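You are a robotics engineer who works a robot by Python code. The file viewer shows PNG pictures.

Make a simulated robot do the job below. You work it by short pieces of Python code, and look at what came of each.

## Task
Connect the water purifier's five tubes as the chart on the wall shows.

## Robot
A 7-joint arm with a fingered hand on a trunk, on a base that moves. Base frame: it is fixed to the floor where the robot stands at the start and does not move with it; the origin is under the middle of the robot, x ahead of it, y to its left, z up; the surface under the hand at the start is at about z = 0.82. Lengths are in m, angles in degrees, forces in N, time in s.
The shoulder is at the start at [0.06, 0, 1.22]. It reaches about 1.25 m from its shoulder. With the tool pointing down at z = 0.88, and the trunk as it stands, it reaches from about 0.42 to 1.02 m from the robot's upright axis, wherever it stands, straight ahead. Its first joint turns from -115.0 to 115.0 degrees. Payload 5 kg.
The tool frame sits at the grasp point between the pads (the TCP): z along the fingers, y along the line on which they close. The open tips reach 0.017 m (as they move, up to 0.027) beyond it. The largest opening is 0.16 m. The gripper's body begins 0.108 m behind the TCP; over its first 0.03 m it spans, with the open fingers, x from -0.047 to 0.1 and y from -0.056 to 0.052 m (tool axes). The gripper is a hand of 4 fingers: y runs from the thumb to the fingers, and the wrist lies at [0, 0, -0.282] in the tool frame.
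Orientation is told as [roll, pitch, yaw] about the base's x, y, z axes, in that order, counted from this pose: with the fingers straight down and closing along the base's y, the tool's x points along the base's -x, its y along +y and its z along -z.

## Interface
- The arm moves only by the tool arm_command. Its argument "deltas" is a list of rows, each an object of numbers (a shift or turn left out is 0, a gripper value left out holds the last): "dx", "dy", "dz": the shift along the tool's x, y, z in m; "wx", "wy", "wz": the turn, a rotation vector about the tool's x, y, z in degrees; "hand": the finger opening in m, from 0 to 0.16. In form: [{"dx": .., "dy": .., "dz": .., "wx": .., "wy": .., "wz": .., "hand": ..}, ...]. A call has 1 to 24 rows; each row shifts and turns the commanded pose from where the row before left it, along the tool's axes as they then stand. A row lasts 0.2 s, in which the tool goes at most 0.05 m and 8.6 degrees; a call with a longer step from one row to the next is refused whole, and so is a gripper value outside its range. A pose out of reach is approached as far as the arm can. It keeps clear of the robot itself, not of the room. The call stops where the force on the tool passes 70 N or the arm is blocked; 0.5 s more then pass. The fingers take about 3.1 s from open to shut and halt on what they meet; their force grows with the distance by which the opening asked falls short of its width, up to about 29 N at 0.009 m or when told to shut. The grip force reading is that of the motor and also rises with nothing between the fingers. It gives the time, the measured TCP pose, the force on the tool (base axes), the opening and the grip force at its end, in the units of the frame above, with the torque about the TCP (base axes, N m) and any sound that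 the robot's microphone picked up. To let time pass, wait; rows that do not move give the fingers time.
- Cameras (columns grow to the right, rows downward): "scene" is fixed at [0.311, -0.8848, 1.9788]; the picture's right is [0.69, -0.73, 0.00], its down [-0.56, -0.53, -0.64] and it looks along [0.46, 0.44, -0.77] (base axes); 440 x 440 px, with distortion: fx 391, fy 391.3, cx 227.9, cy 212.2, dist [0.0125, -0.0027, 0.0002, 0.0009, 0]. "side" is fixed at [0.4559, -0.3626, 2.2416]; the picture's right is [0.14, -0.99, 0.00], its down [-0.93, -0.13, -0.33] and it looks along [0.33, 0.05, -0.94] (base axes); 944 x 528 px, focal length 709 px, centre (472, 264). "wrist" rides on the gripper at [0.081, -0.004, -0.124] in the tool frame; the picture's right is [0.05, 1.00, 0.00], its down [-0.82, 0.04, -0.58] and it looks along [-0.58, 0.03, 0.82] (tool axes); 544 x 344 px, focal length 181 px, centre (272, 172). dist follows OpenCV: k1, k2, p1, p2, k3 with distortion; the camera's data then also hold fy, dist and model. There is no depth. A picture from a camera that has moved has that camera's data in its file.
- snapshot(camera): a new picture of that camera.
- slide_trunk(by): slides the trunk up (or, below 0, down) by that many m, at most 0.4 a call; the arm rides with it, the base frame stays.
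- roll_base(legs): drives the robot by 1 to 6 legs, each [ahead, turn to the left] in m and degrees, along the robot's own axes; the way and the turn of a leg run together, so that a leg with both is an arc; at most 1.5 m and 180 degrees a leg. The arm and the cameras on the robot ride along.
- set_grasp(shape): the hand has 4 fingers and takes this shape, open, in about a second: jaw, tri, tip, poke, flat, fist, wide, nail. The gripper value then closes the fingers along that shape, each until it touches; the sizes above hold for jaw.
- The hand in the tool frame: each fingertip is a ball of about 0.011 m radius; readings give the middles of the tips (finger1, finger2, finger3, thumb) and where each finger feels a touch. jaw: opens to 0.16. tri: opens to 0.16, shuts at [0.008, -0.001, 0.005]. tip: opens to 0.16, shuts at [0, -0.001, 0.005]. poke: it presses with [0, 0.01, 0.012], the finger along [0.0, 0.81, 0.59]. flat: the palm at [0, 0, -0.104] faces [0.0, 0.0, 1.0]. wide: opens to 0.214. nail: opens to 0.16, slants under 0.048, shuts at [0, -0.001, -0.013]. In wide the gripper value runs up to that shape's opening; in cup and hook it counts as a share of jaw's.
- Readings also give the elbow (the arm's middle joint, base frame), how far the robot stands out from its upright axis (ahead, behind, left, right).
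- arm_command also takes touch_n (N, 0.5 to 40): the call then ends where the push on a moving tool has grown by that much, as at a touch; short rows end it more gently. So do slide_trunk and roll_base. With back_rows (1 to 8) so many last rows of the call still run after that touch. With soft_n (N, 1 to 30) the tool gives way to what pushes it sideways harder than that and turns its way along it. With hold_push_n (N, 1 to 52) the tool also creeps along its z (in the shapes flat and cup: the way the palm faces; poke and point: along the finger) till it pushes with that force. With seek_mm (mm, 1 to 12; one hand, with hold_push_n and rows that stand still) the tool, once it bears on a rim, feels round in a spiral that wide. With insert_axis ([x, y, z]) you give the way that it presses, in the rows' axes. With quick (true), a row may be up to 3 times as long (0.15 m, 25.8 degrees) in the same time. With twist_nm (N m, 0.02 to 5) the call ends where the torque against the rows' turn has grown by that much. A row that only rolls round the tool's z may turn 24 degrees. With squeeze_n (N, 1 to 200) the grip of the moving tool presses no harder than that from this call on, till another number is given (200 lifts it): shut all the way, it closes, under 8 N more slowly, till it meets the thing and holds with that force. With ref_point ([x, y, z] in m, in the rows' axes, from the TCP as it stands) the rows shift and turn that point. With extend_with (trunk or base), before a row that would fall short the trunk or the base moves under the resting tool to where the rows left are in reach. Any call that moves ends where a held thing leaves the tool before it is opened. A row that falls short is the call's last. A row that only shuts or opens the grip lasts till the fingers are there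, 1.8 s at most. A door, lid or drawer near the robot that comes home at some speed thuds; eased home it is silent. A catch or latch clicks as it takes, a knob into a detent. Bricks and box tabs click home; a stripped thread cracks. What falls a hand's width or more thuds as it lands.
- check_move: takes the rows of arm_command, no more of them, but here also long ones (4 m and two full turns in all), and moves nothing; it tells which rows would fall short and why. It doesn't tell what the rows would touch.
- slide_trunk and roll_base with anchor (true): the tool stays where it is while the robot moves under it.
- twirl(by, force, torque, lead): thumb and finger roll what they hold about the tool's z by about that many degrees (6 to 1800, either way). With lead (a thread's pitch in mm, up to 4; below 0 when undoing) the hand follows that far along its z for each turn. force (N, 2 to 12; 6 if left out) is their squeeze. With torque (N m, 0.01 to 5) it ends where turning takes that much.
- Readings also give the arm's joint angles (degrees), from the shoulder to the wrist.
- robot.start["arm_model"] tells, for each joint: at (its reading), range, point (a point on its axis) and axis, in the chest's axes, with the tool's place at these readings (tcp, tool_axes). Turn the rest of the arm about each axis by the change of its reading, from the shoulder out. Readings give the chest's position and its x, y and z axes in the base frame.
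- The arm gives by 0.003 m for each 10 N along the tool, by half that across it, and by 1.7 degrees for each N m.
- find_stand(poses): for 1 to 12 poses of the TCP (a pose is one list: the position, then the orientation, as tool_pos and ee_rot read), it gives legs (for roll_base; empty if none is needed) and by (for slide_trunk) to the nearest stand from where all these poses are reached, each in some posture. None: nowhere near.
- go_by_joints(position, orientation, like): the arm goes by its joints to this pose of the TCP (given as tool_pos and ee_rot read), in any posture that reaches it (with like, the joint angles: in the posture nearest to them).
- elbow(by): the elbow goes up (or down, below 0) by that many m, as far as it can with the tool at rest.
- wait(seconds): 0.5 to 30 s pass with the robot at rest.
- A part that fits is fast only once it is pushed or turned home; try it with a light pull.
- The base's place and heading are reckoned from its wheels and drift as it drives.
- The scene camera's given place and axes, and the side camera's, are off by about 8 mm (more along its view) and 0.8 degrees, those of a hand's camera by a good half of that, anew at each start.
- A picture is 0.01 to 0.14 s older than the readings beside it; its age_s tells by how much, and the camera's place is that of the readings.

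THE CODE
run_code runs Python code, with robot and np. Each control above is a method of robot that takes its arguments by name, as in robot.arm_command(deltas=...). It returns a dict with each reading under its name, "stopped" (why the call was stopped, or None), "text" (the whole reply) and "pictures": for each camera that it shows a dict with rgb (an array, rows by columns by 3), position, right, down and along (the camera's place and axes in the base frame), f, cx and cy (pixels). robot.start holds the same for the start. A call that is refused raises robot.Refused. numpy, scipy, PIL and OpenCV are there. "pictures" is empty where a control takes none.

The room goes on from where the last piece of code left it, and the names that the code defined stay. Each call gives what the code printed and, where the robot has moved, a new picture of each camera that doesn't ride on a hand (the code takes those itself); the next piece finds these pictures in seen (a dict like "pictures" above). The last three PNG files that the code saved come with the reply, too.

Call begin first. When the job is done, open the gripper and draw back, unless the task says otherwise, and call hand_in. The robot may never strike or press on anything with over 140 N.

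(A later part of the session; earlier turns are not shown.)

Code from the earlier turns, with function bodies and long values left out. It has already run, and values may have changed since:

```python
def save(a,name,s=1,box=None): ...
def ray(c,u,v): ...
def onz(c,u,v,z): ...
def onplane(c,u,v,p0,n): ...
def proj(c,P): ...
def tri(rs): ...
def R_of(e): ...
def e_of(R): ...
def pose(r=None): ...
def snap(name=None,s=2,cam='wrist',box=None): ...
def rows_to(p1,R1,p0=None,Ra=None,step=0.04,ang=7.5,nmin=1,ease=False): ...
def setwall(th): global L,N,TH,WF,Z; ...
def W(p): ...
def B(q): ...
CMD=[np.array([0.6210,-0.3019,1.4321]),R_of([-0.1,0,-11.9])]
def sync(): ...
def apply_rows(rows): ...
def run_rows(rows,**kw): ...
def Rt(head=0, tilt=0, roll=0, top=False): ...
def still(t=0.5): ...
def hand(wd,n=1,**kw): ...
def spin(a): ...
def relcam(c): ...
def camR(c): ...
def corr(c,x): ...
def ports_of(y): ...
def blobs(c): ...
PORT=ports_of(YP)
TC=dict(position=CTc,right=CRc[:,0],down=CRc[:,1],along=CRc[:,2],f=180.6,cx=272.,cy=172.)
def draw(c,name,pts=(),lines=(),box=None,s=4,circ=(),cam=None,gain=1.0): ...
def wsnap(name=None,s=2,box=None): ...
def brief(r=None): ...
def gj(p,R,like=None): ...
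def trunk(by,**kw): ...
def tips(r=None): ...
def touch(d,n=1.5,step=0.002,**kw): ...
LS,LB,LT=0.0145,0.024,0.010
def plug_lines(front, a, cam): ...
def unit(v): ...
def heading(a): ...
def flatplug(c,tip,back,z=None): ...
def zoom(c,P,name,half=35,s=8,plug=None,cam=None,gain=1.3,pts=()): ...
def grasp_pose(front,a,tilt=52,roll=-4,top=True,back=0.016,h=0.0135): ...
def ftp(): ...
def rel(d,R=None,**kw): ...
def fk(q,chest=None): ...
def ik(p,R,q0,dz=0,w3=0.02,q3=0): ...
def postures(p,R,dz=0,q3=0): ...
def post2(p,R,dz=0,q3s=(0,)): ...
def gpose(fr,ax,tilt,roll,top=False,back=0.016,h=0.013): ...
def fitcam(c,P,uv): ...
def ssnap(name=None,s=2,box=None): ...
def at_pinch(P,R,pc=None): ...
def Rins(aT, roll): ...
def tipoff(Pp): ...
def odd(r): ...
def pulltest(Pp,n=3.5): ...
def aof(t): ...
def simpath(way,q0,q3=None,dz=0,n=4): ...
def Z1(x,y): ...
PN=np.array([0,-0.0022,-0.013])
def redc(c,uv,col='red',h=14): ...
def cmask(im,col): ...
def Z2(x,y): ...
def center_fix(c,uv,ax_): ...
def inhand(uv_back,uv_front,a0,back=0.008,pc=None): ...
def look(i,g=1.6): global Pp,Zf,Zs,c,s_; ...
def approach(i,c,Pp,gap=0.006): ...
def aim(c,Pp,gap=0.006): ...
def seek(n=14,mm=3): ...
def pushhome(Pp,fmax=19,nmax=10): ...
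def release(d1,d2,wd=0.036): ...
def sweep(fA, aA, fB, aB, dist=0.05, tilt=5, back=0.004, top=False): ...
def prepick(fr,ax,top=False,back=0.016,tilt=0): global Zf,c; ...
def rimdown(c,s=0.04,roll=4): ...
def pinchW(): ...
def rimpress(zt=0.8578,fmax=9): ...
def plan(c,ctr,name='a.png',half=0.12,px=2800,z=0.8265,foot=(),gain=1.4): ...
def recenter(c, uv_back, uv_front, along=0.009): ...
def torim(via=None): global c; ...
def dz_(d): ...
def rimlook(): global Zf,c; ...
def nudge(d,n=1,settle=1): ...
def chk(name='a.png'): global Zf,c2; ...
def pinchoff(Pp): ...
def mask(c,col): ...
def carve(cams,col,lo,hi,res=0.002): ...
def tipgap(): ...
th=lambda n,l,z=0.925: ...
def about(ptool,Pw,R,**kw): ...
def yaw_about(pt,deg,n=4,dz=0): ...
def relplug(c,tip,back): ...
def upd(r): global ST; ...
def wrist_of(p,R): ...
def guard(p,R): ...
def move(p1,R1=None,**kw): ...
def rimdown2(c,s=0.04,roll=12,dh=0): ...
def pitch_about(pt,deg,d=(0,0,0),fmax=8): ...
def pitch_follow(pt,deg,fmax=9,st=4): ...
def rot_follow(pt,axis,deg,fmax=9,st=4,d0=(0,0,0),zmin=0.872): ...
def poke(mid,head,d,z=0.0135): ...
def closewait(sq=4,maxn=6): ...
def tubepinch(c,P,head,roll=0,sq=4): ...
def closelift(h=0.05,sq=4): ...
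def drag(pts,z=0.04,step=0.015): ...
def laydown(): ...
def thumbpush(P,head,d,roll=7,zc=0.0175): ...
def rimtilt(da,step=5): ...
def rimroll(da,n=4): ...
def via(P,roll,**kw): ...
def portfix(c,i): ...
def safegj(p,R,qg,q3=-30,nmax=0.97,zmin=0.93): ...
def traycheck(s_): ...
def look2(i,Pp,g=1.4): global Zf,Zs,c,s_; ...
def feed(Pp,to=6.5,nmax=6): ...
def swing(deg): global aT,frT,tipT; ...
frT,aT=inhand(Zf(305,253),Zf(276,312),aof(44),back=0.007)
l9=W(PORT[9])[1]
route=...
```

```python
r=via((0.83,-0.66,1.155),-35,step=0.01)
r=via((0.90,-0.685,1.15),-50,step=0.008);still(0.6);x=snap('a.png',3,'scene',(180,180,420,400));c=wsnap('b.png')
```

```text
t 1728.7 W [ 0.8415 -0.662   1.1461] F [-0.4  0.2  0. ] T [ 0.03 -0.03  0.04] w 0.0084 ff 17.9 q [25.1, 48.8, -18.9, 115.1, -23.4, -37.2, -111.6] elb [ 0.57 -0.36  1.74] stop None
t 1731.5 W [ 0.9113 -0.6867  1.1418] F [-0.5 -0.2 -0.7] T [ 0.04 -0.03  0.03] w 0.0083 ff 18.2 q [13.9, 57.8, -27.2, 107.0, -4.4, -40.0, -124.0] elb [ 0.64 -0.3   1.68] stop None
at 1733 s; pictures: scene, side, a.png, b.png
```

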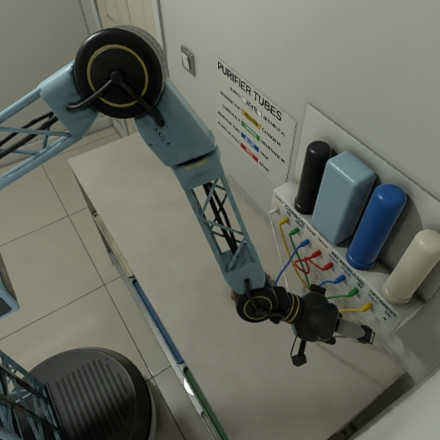

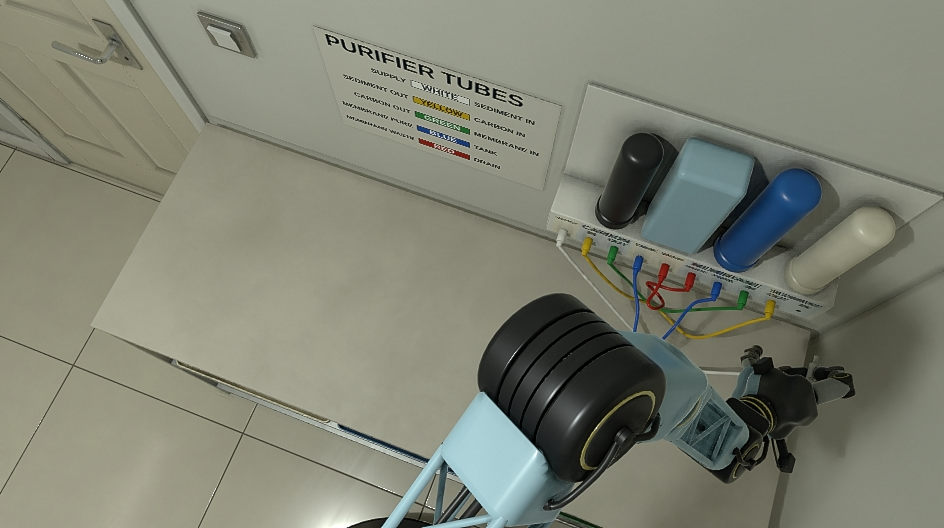

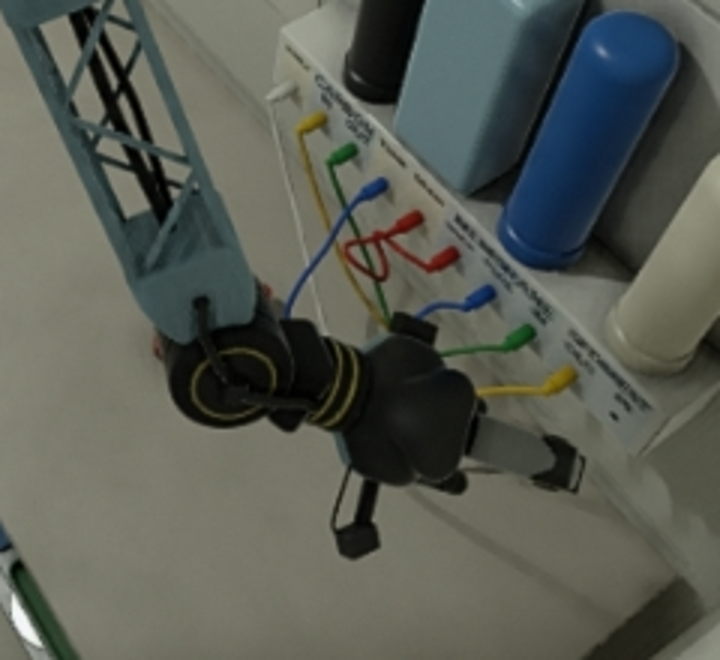

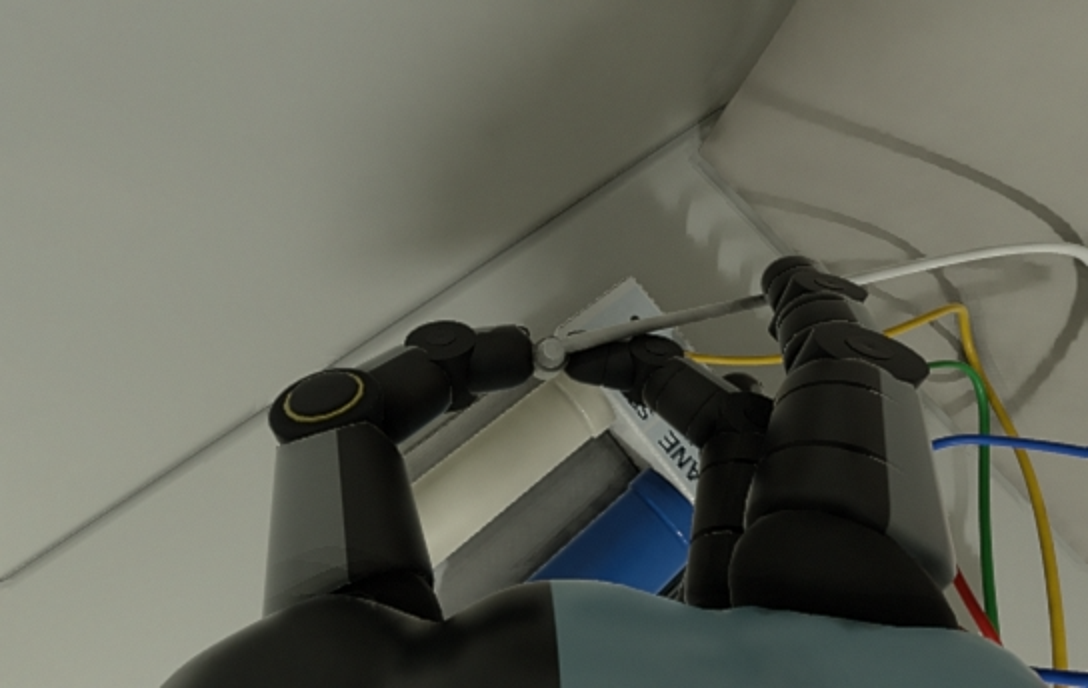

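```python
r=via((0.94,l9-0.015,1.05),-80,step=0.008);still(0.6);ftp()
c=wsnap('c.png');Zf=zoom(c,PN,'b.png',cam=TC,half=25,s=11,gain=1.7,plug=(frT,aT));x=snap('a.png',3,'scene',(180,180,420,400))
```

```text
t 1741.1 W [ 0.9515 -0.6984  1.0456] F [-1.  -0.5 -0.2] T [-0.    0.01  0.01] w 0.0083 ff 18.1 q [0.7, 84.7, -38.2, 93.2, 32.0, -54.2, -144.9] elb [ 0.72 -0.2   1.45] stop None
   w 0.0083 ff 18.4 [[0.0304, 0.094, 0.0055], [-0.0006, 0.0122, -0.0125], [-0.0294, 0.0939, 0.0054], [0.0002, -0.0176, -0.0144]] [None, [0.0, 0.0064, -0.0138], None, [-0.0007, -0.0097, -0.0143]]
b.png origin (np.int64(248), np.int64(154)) scale 11
at 1743 s; pictures: scene, side, c.png, b.png, a.png
```

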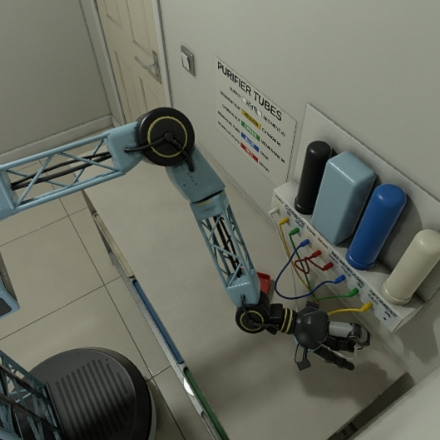

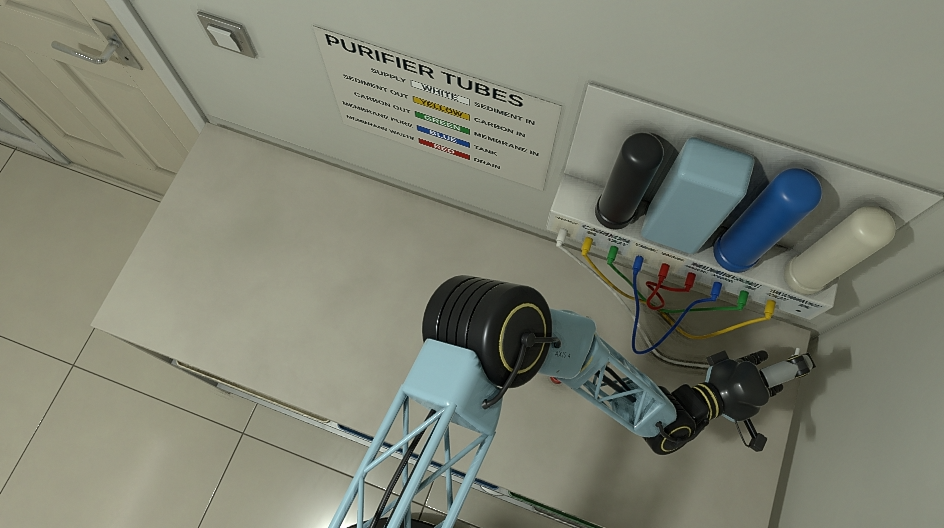

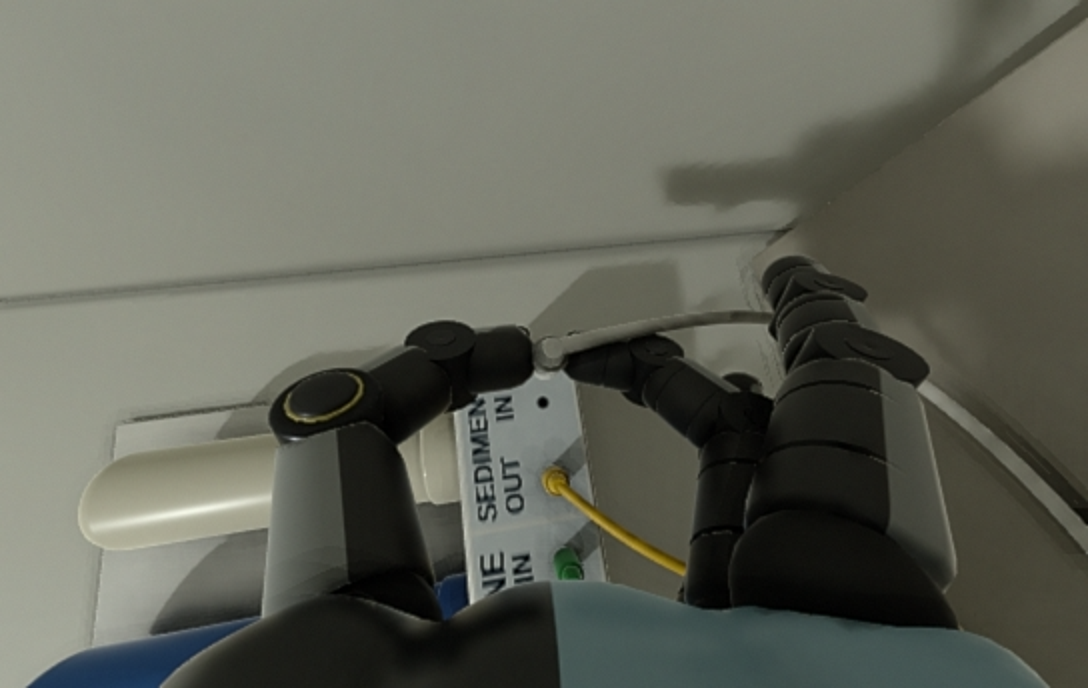

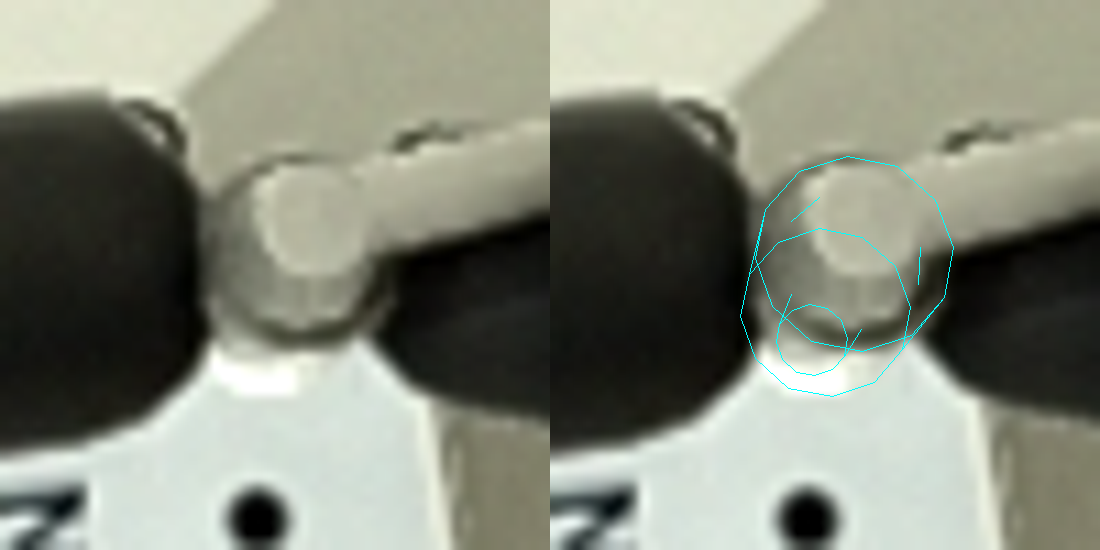

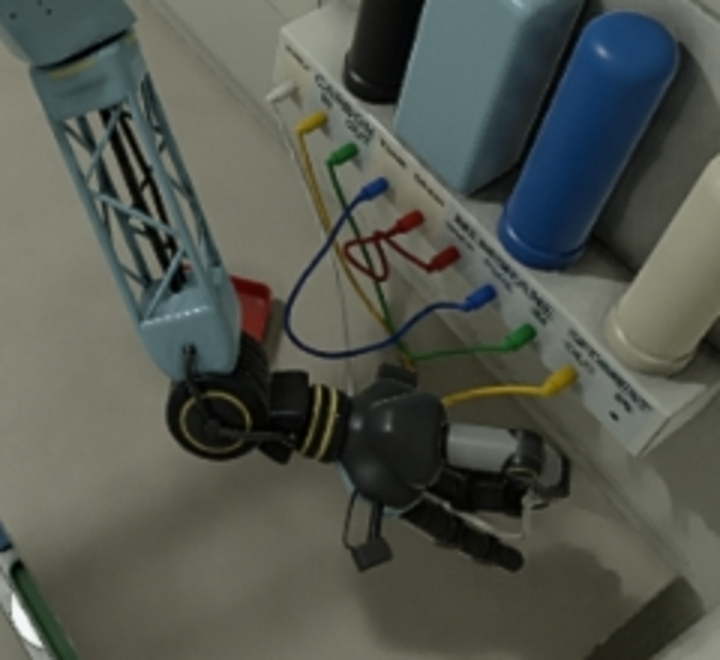

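```python
frT,aT=inhand(Zf(299,253),Zf(273,314),aof(42),back=0.007);tipT=frT+aT*LS
R=Rins(aT,-80);move(at_pinch(pinchW(),R),R,quiet=True)
tg=PORT[9]-N*0.018-R@tipT-L*0.008
r=touch(tg-CMD[0],3,step=0.004);brief();run_rows([{},{}])
look2(9,PORT[9])
b=blobs(c);pp=proj(c,PORT[9]);j=np.linalg.norm(b[:,:2]-pp,axis=1).argmin();print(b[j],pp)
Pp=onplane(c,*b[j,:2],PORT[9],N);print(W(Pp-PORT[9])*1000)
```

```text
front [-0.0129 -0.0019 -0.0018] axis [-0.7546 -0.0377  0.6551] t=41.0
t 1751.7 W [ 1.0042 -0.6927  1.0411] F [ 0.1  0.3 -0.3] T [ 0.02 -0.01  0.02] w 0.0083 ff 18.0 q [0.5, 87.2, -38.0, 84.6, 37.7, -49.0, -150.4] elb [ 0.72 -0.2   1.44] stop None
tip-port [-13.2  -6.3  -1.8]
a.png origin (np.int64(248), np.int64(154)) scale 11
c.png origin (np.int64(775), np.int64(294)) scale 9
[271.2467 193.2862  36.0103] [269.9154 193.4045]
[ 0.      0.0599 -1.3962]
at 1754 s; pictures: scene, side, b.png, a.png, c.png
```

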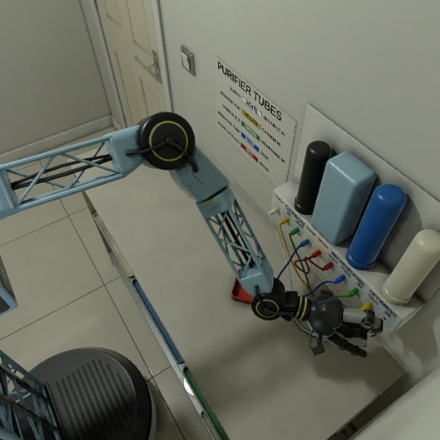

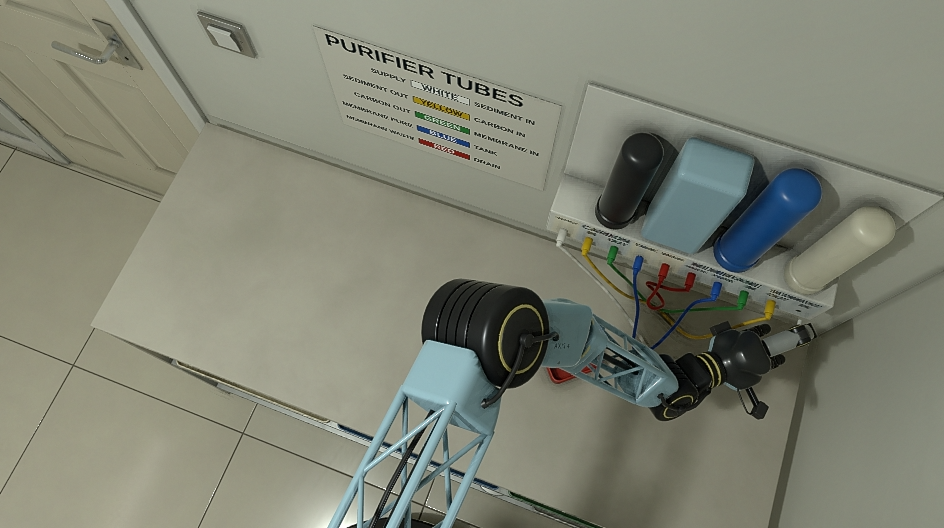

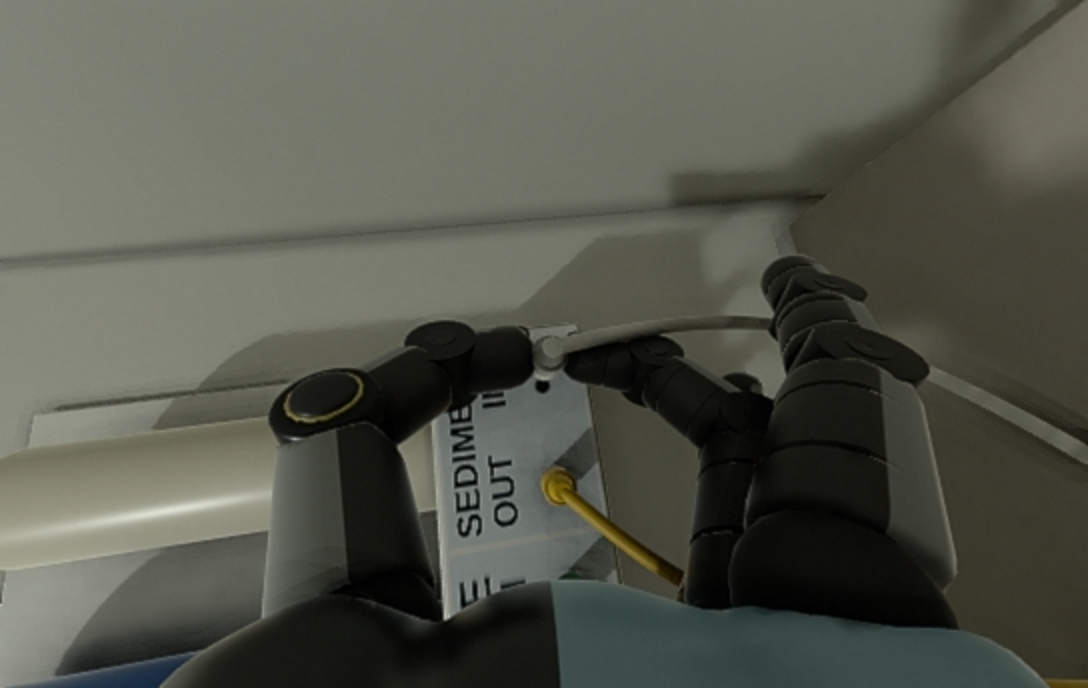

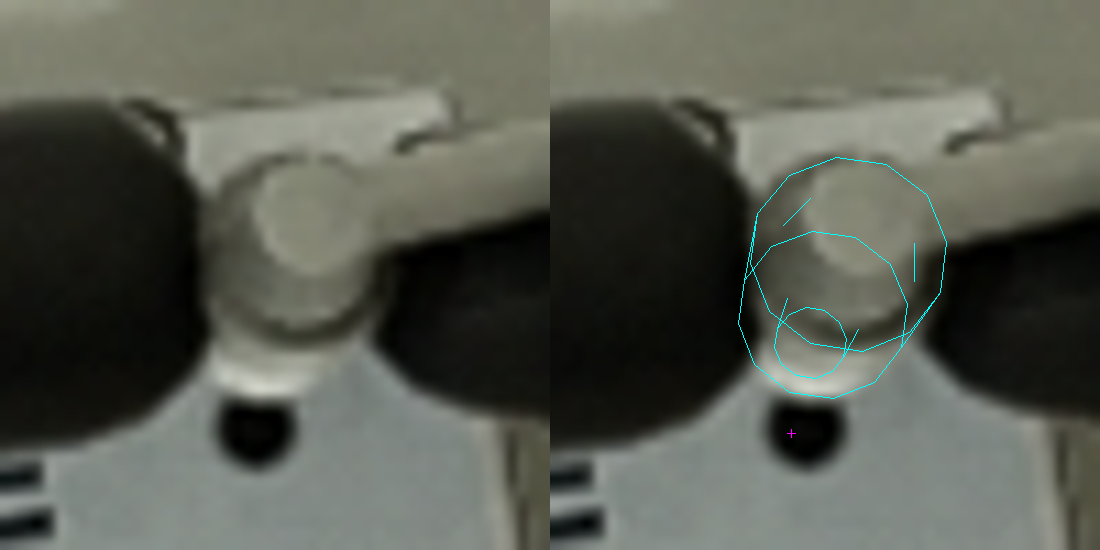

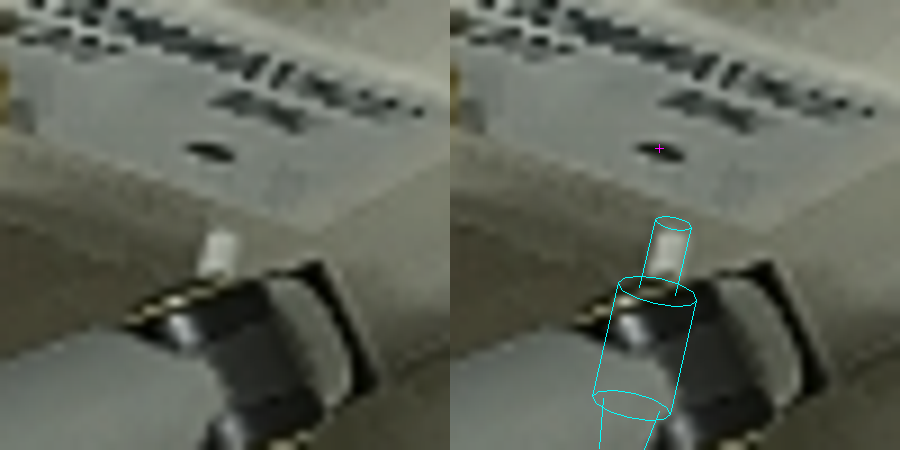

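```python
aim(c,Pp,0.005);brief();look2(9,Pp)
```

```text
before [-6.3  0.2 -0.1]
t 1759.2 W [ 1.0122 -0.6857  1.041 ] F [ 0.3 -0.5  0.2] T [-0.01 -0.02 -0.01] w 0.0083 ff 18.3 q [-0.1, 87.3, -37.9, 83.8, 38.8, -48.3, -151.4] elb [ 0.72 -0.2   1.44] stop None
tip-port [-5.5  0.9 -0.4]
a.png origin (np.int64(248), np.int64(154)) scale 11
c.png origin (np.int64(772), np.int64(288)) scale 9
at 1760 s; pictures: scene, side, b.png, a.png, c.png
```

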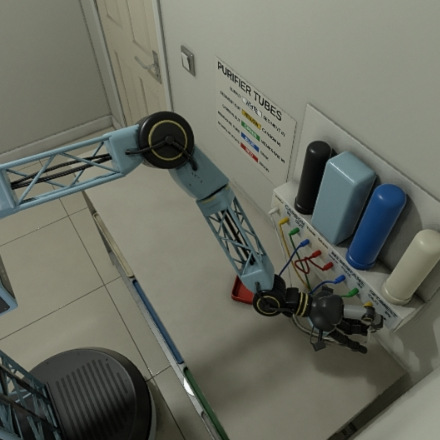

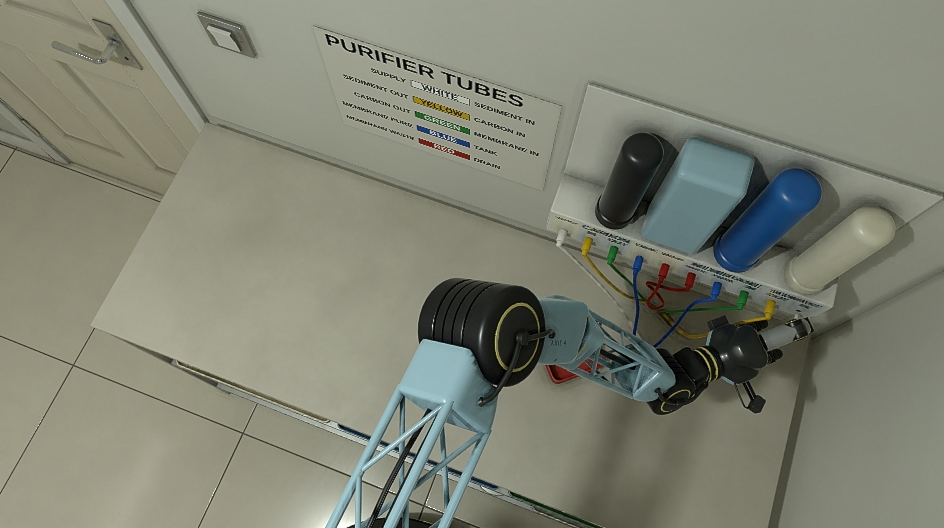

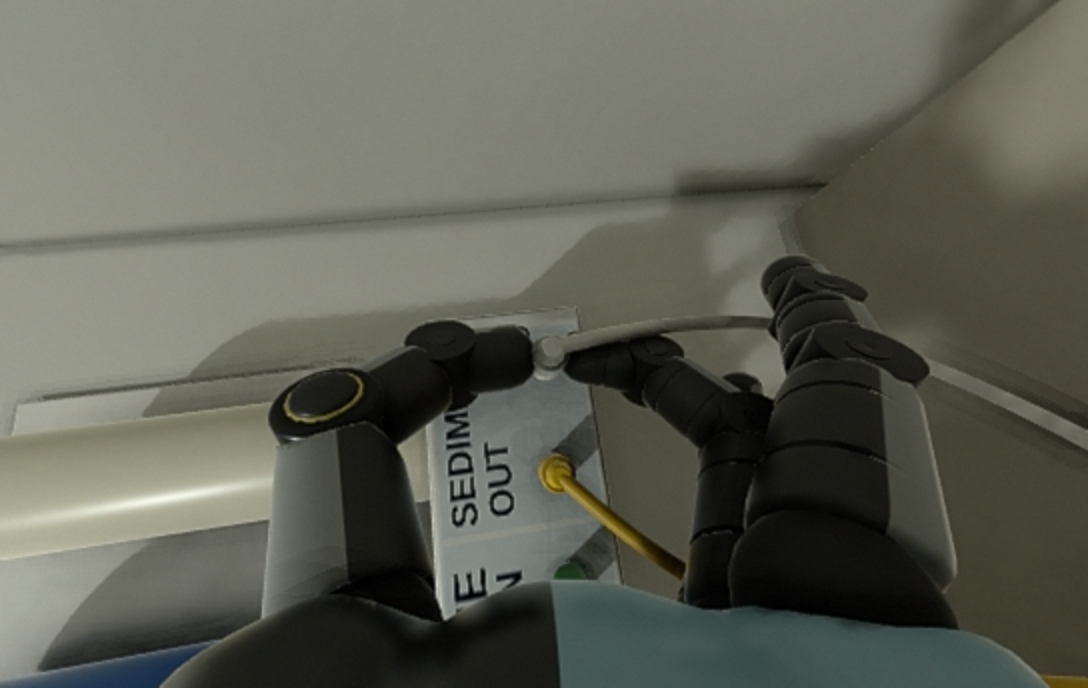

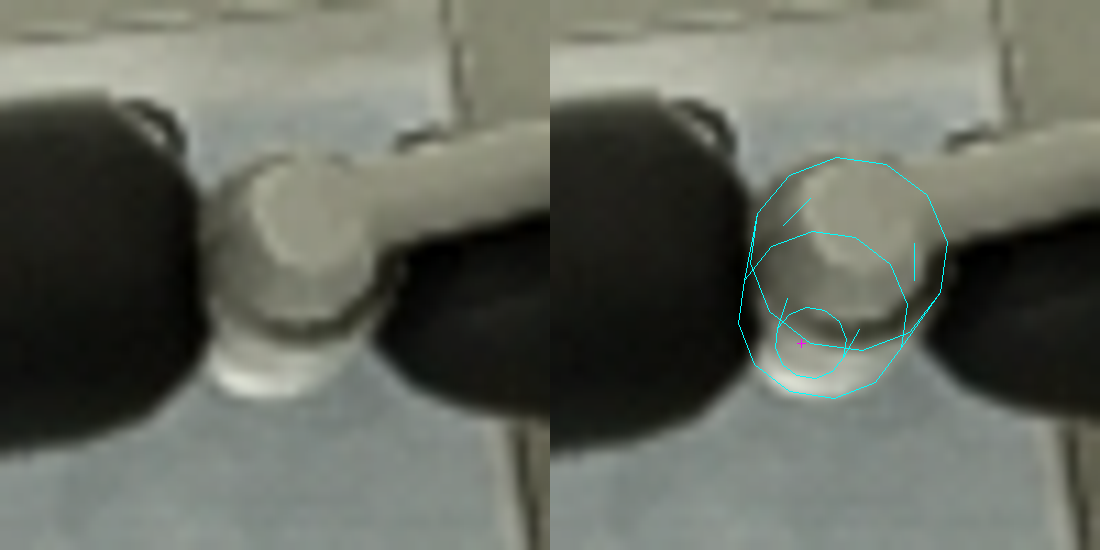

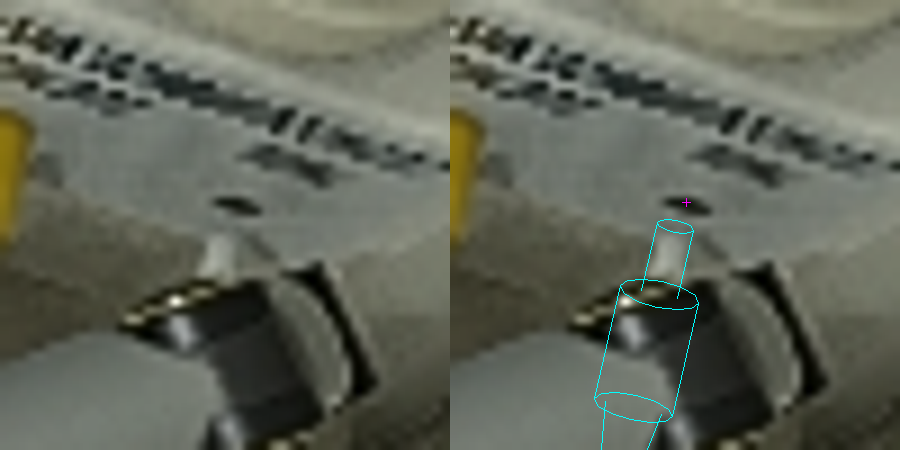

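```python
run_rows([{}],squeeze_n=14);nudge(B((0,-0.0011,0.0003)))
r=touch(N*0.013,3.5,step=0.001);brief();print(tipoff(Pp));ftp();run_rows([{}]);brief();look2(9,Pp)
```

```text
t 1769.8 W [ 1.0229 -0.6867  1.0425] F [-1.3  0.7  0.5] T [0.03 0.02 0.03] w 0.0082 ff 14.5 q [0.1, 87.7, -38.3, 81.9, 39.6, -46.9, -152.3] elb [ 0.72 -0.2   1.43] stop stopped in row 13: the force on the tool changed by as much as was asked; the commanded pose now lies on the row's line, as far along as the tool got
[ 4.3 -0.7  1.4]
   w 0.0082 ff 14.5 [[0.0304, 0.094, 0.0055], [0.0004, 0.0136, -0.0122], [-0.0294, 0.0939, 0.0054], [0.0002, -0.0176, -0.0144]] [None, [0.0003, 0.006, -0.0119], None, [0.0003, -0.0089, -0.0127]]
t 1770.1 W [ 1.0229 -0.6867  1.0424] F [-3.  -0.2  0.8] T [0.02 0.02 0.02] w 0.0082 ff 13.6 q [0.1, 87.7, -38.3, 81.9, 39.6, -46.9, -152.3] elb [ 0.72 -0.2   1.43] stop None
tip-port [ 5.7 -0.2 -0.2]
a.png origin (np.int64(248), np.int64(154)) scale 11
c.png origin (np.int64(774), np.int64(283)) scale 9
at 1770 s; pictures: scene, side, b.png, a.png, c.png
```

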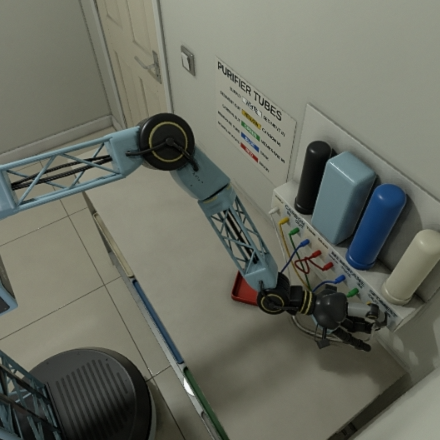

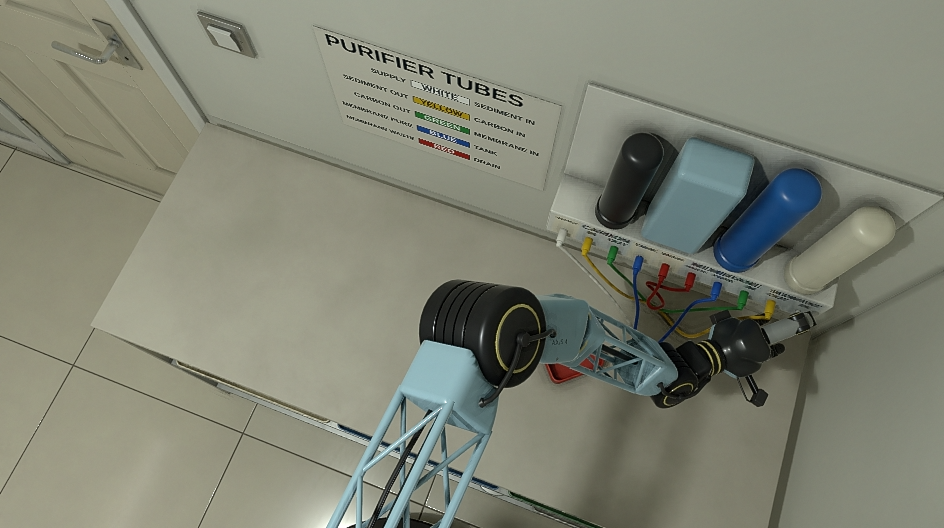

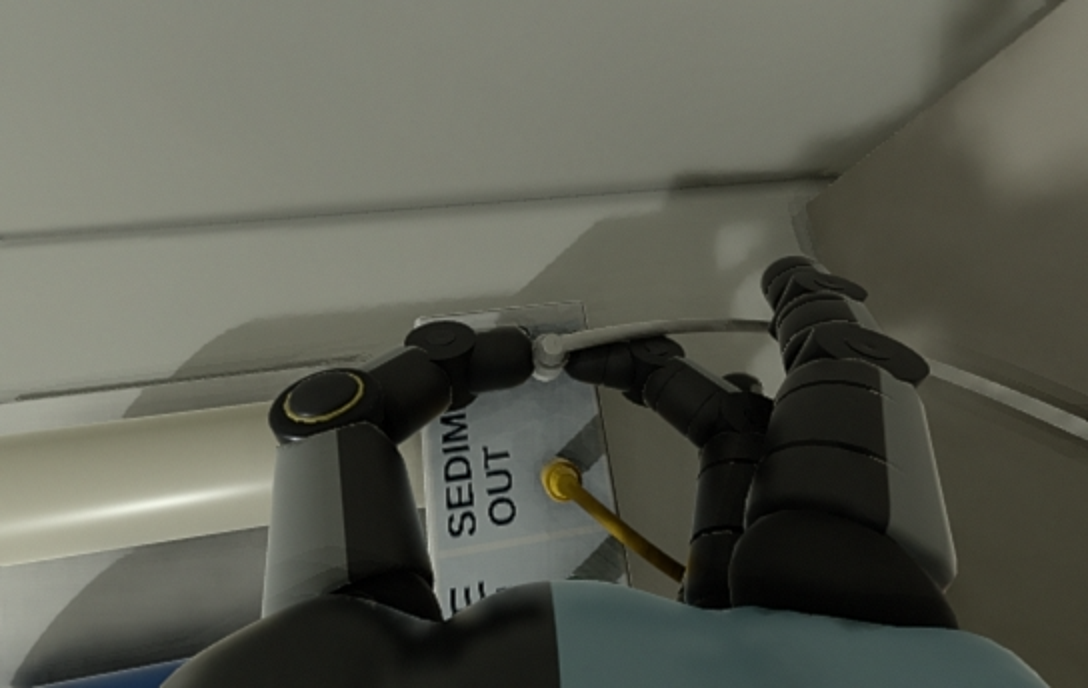

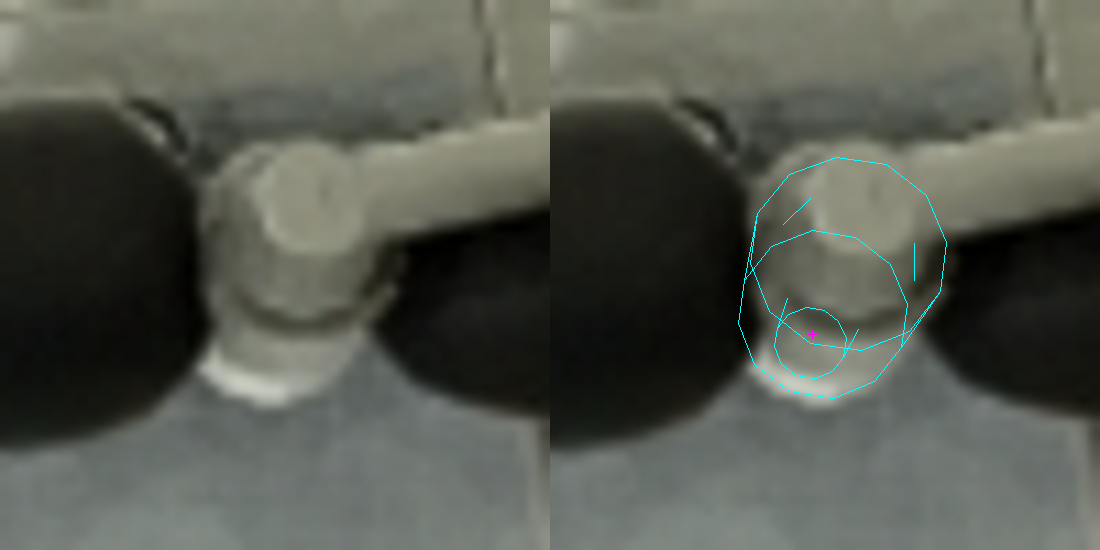

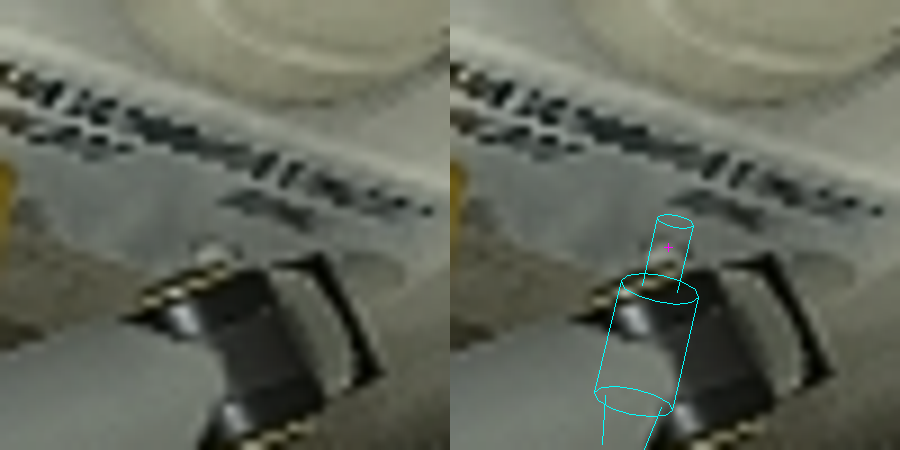

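```python
if feed(Pp,to=7.5):
    swing(9);print(tipoff(Pp))
look2(9,Pp);brief()
```

```text
[-4.2  1.   0.1] [ 6.2 -0.9 -1.7]
[-4.5  0.4 -0.6] [ 6.2 -0.4 -1.3]
[-2.3  0.  -1.9] [ 7.7 -1.   1.2]
[-1.6 -0.  -1.4] 0.0091
[-2.1  0.1 -0.6] 0.0091
   w 0.0083 ff 13.6 [[0.0299, 0.0964, 0.0049], [0.0, 0.0145, -0.0114], [-0.0294, 0.0951, 0.0044], [0.0, -0.0184, -0.0141]] [None, [0.0001, 0.0062, -0.0112], None, [-0.0003, -0.009, -0.0124]]
[ 7.7 -1.   1.2]
tip-port [ 7.3 -0.6  1.2]
a.png origin (np.int64(248), np.int64(154)) scale 11
c.png origin (np.int64(774), np.int64(282)) scale 9
t 1776.8 W [ 1.0294 -0.6856  1.043 ] F [-0.2 -1.3  0.5] T [ 0.02  0.02 -0.02] w 0.0083 ff 13.6 q [2.4, 88.0, -38.8, 83.2, 26.2, -53.6, -142.8] elb [ 0.72 -0.22  1.43] stop None
at 1777 s; pictures: scene, side, b.png, a.png, c.png
```

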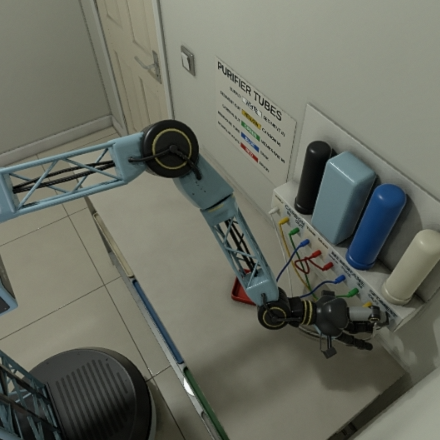

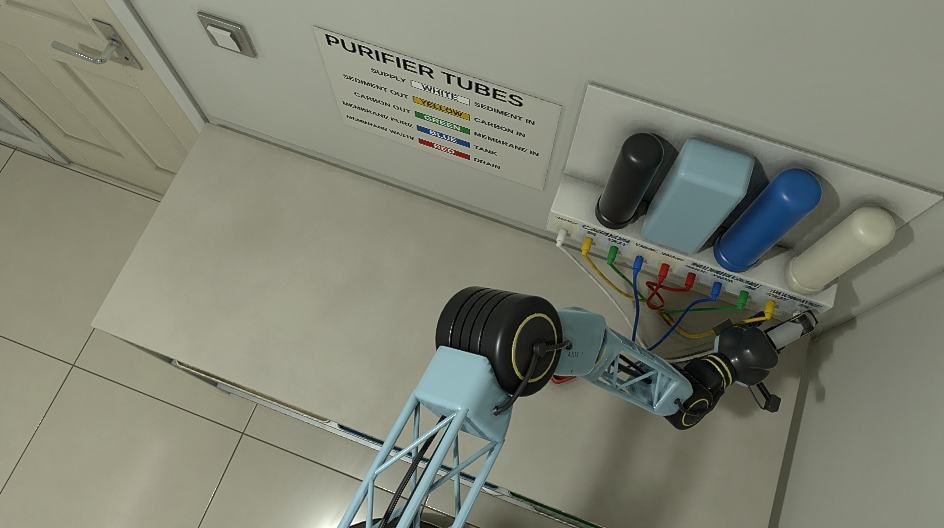

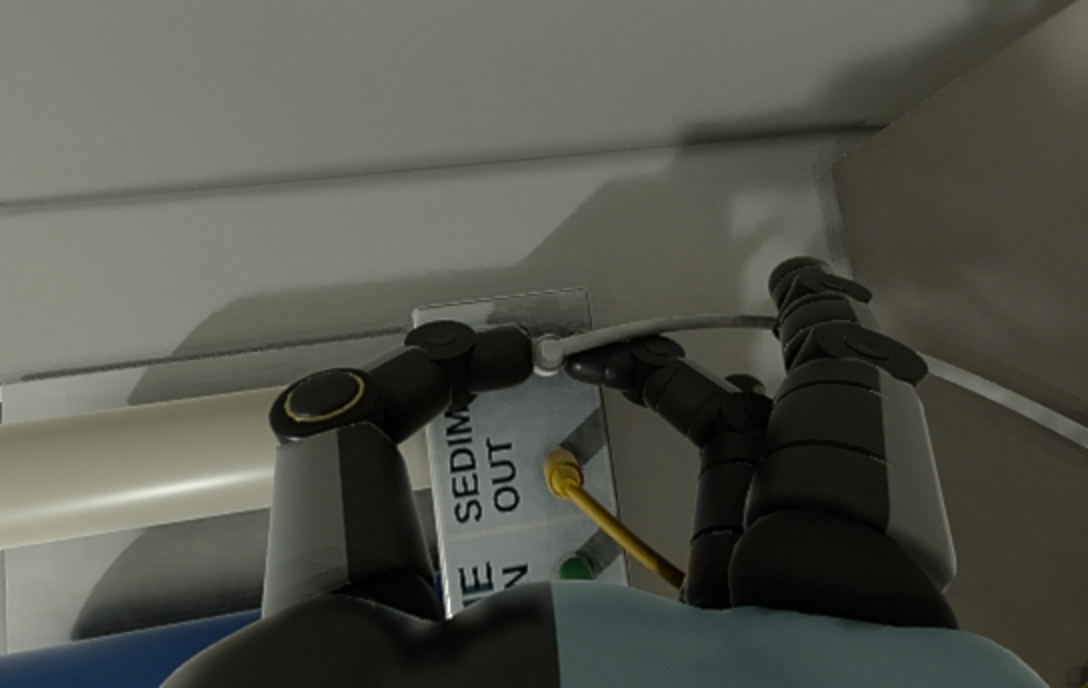

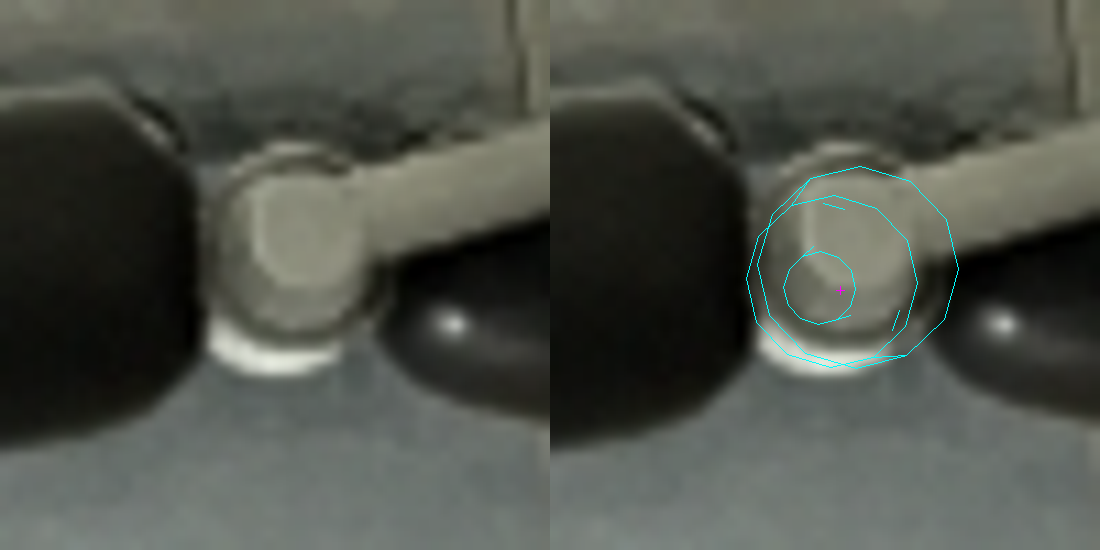

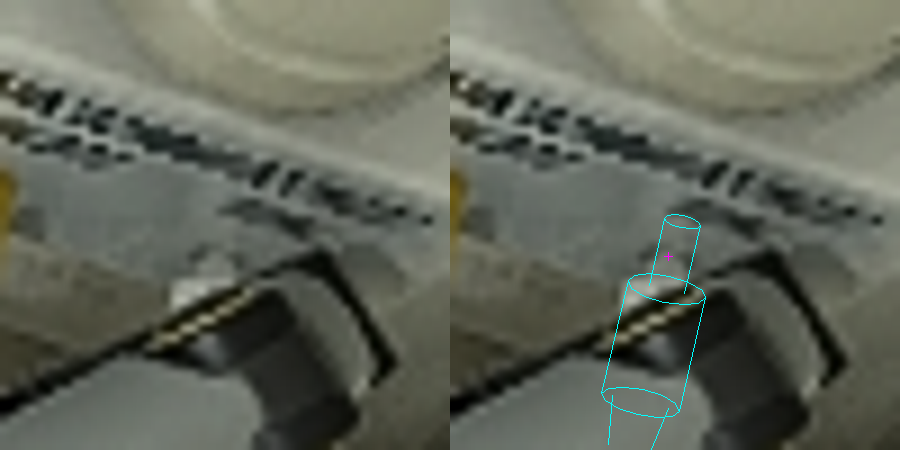

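```python
sn=pushhome(Pp,19);print(sn)
if sn: pulltest(Pp)
look2(9,Pp);brief()
```

```text
push F [-2.3 -0.1  0.3] [ 8.  -1.   0.9] w 0.0084 13.9 []
   push F [-6.6  0.1  1. ] [ 8.  -1.6  1.1] w 0.009 13.6 []
   push F [-8.4  1.1 -0.4] [ 7.6 -1.9  0.3] w 0.0091 14.6 []
   push F [-12.6   1.    1.4] [ 9.4 -2.1 -0.2] w 0.0095 13.6 []
   push F [-11.3   0.8   1.4] [ 9.8 -2.1  0.2] w 0.0096 14.2 []
   push F [-16.5   1.1   1.3] [11.  -0.4  1. ] w 0.0103 13.9 []
   !! heard: snap
   push F [-12.5   1.8   1.4] [14.3 -1.5 -0.2] w 0.0102 14.3 ['heard: snap']
   push F [-15.4   2.1   0.5] [14.6 -1.6 -0.2] w 0.0104 13.7 []
   w 0.0104 ff 13.7 [[0.0296, 0.0958, 0.0036], [0.0007, 0.0128, -0.0127], [-0.0292, 0.0942, 0.0033], [0.0002, -0.0182, -0.016]] [None, [0.0008, 0.0063, -0.014], None, [-0.0008, -0.0092, -0.0129]]
True
   pull F -8.0 [14.  -1.4 -0.3]
   pull F -2.5 [14.4  1.  -0.3]
   pull F 0.2 [14.1  0.8 -0.3]
   pull F 2.7 [14.4 -1.5  0.4]
   pull F 3.5 [14.3 -1.4  0.3]
   pull F 4.3 [14.3 -1.5  0.2]
tip-port [13.2 -0.7  0.7]
a.png origin (np.int64(248), np.int64(154)) scale 11
c.png origin (np.int64(775), np.int64(279)) scale 9
t 1787.4 W [ 1.036  -0.6862  1.0421] F [ 2.2  4.2 -0.7] T [ 0.02  0.04 -0.08] w 0.008 ff 13.7 q [2.3, 88.3, -39.1, 82.2, 26.7, -52.7, -143.0] elb [ 0.72 -0.22  1.43] stop None
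at 1787 s; pictures: scene, side, b.png, a.png, c.png
```

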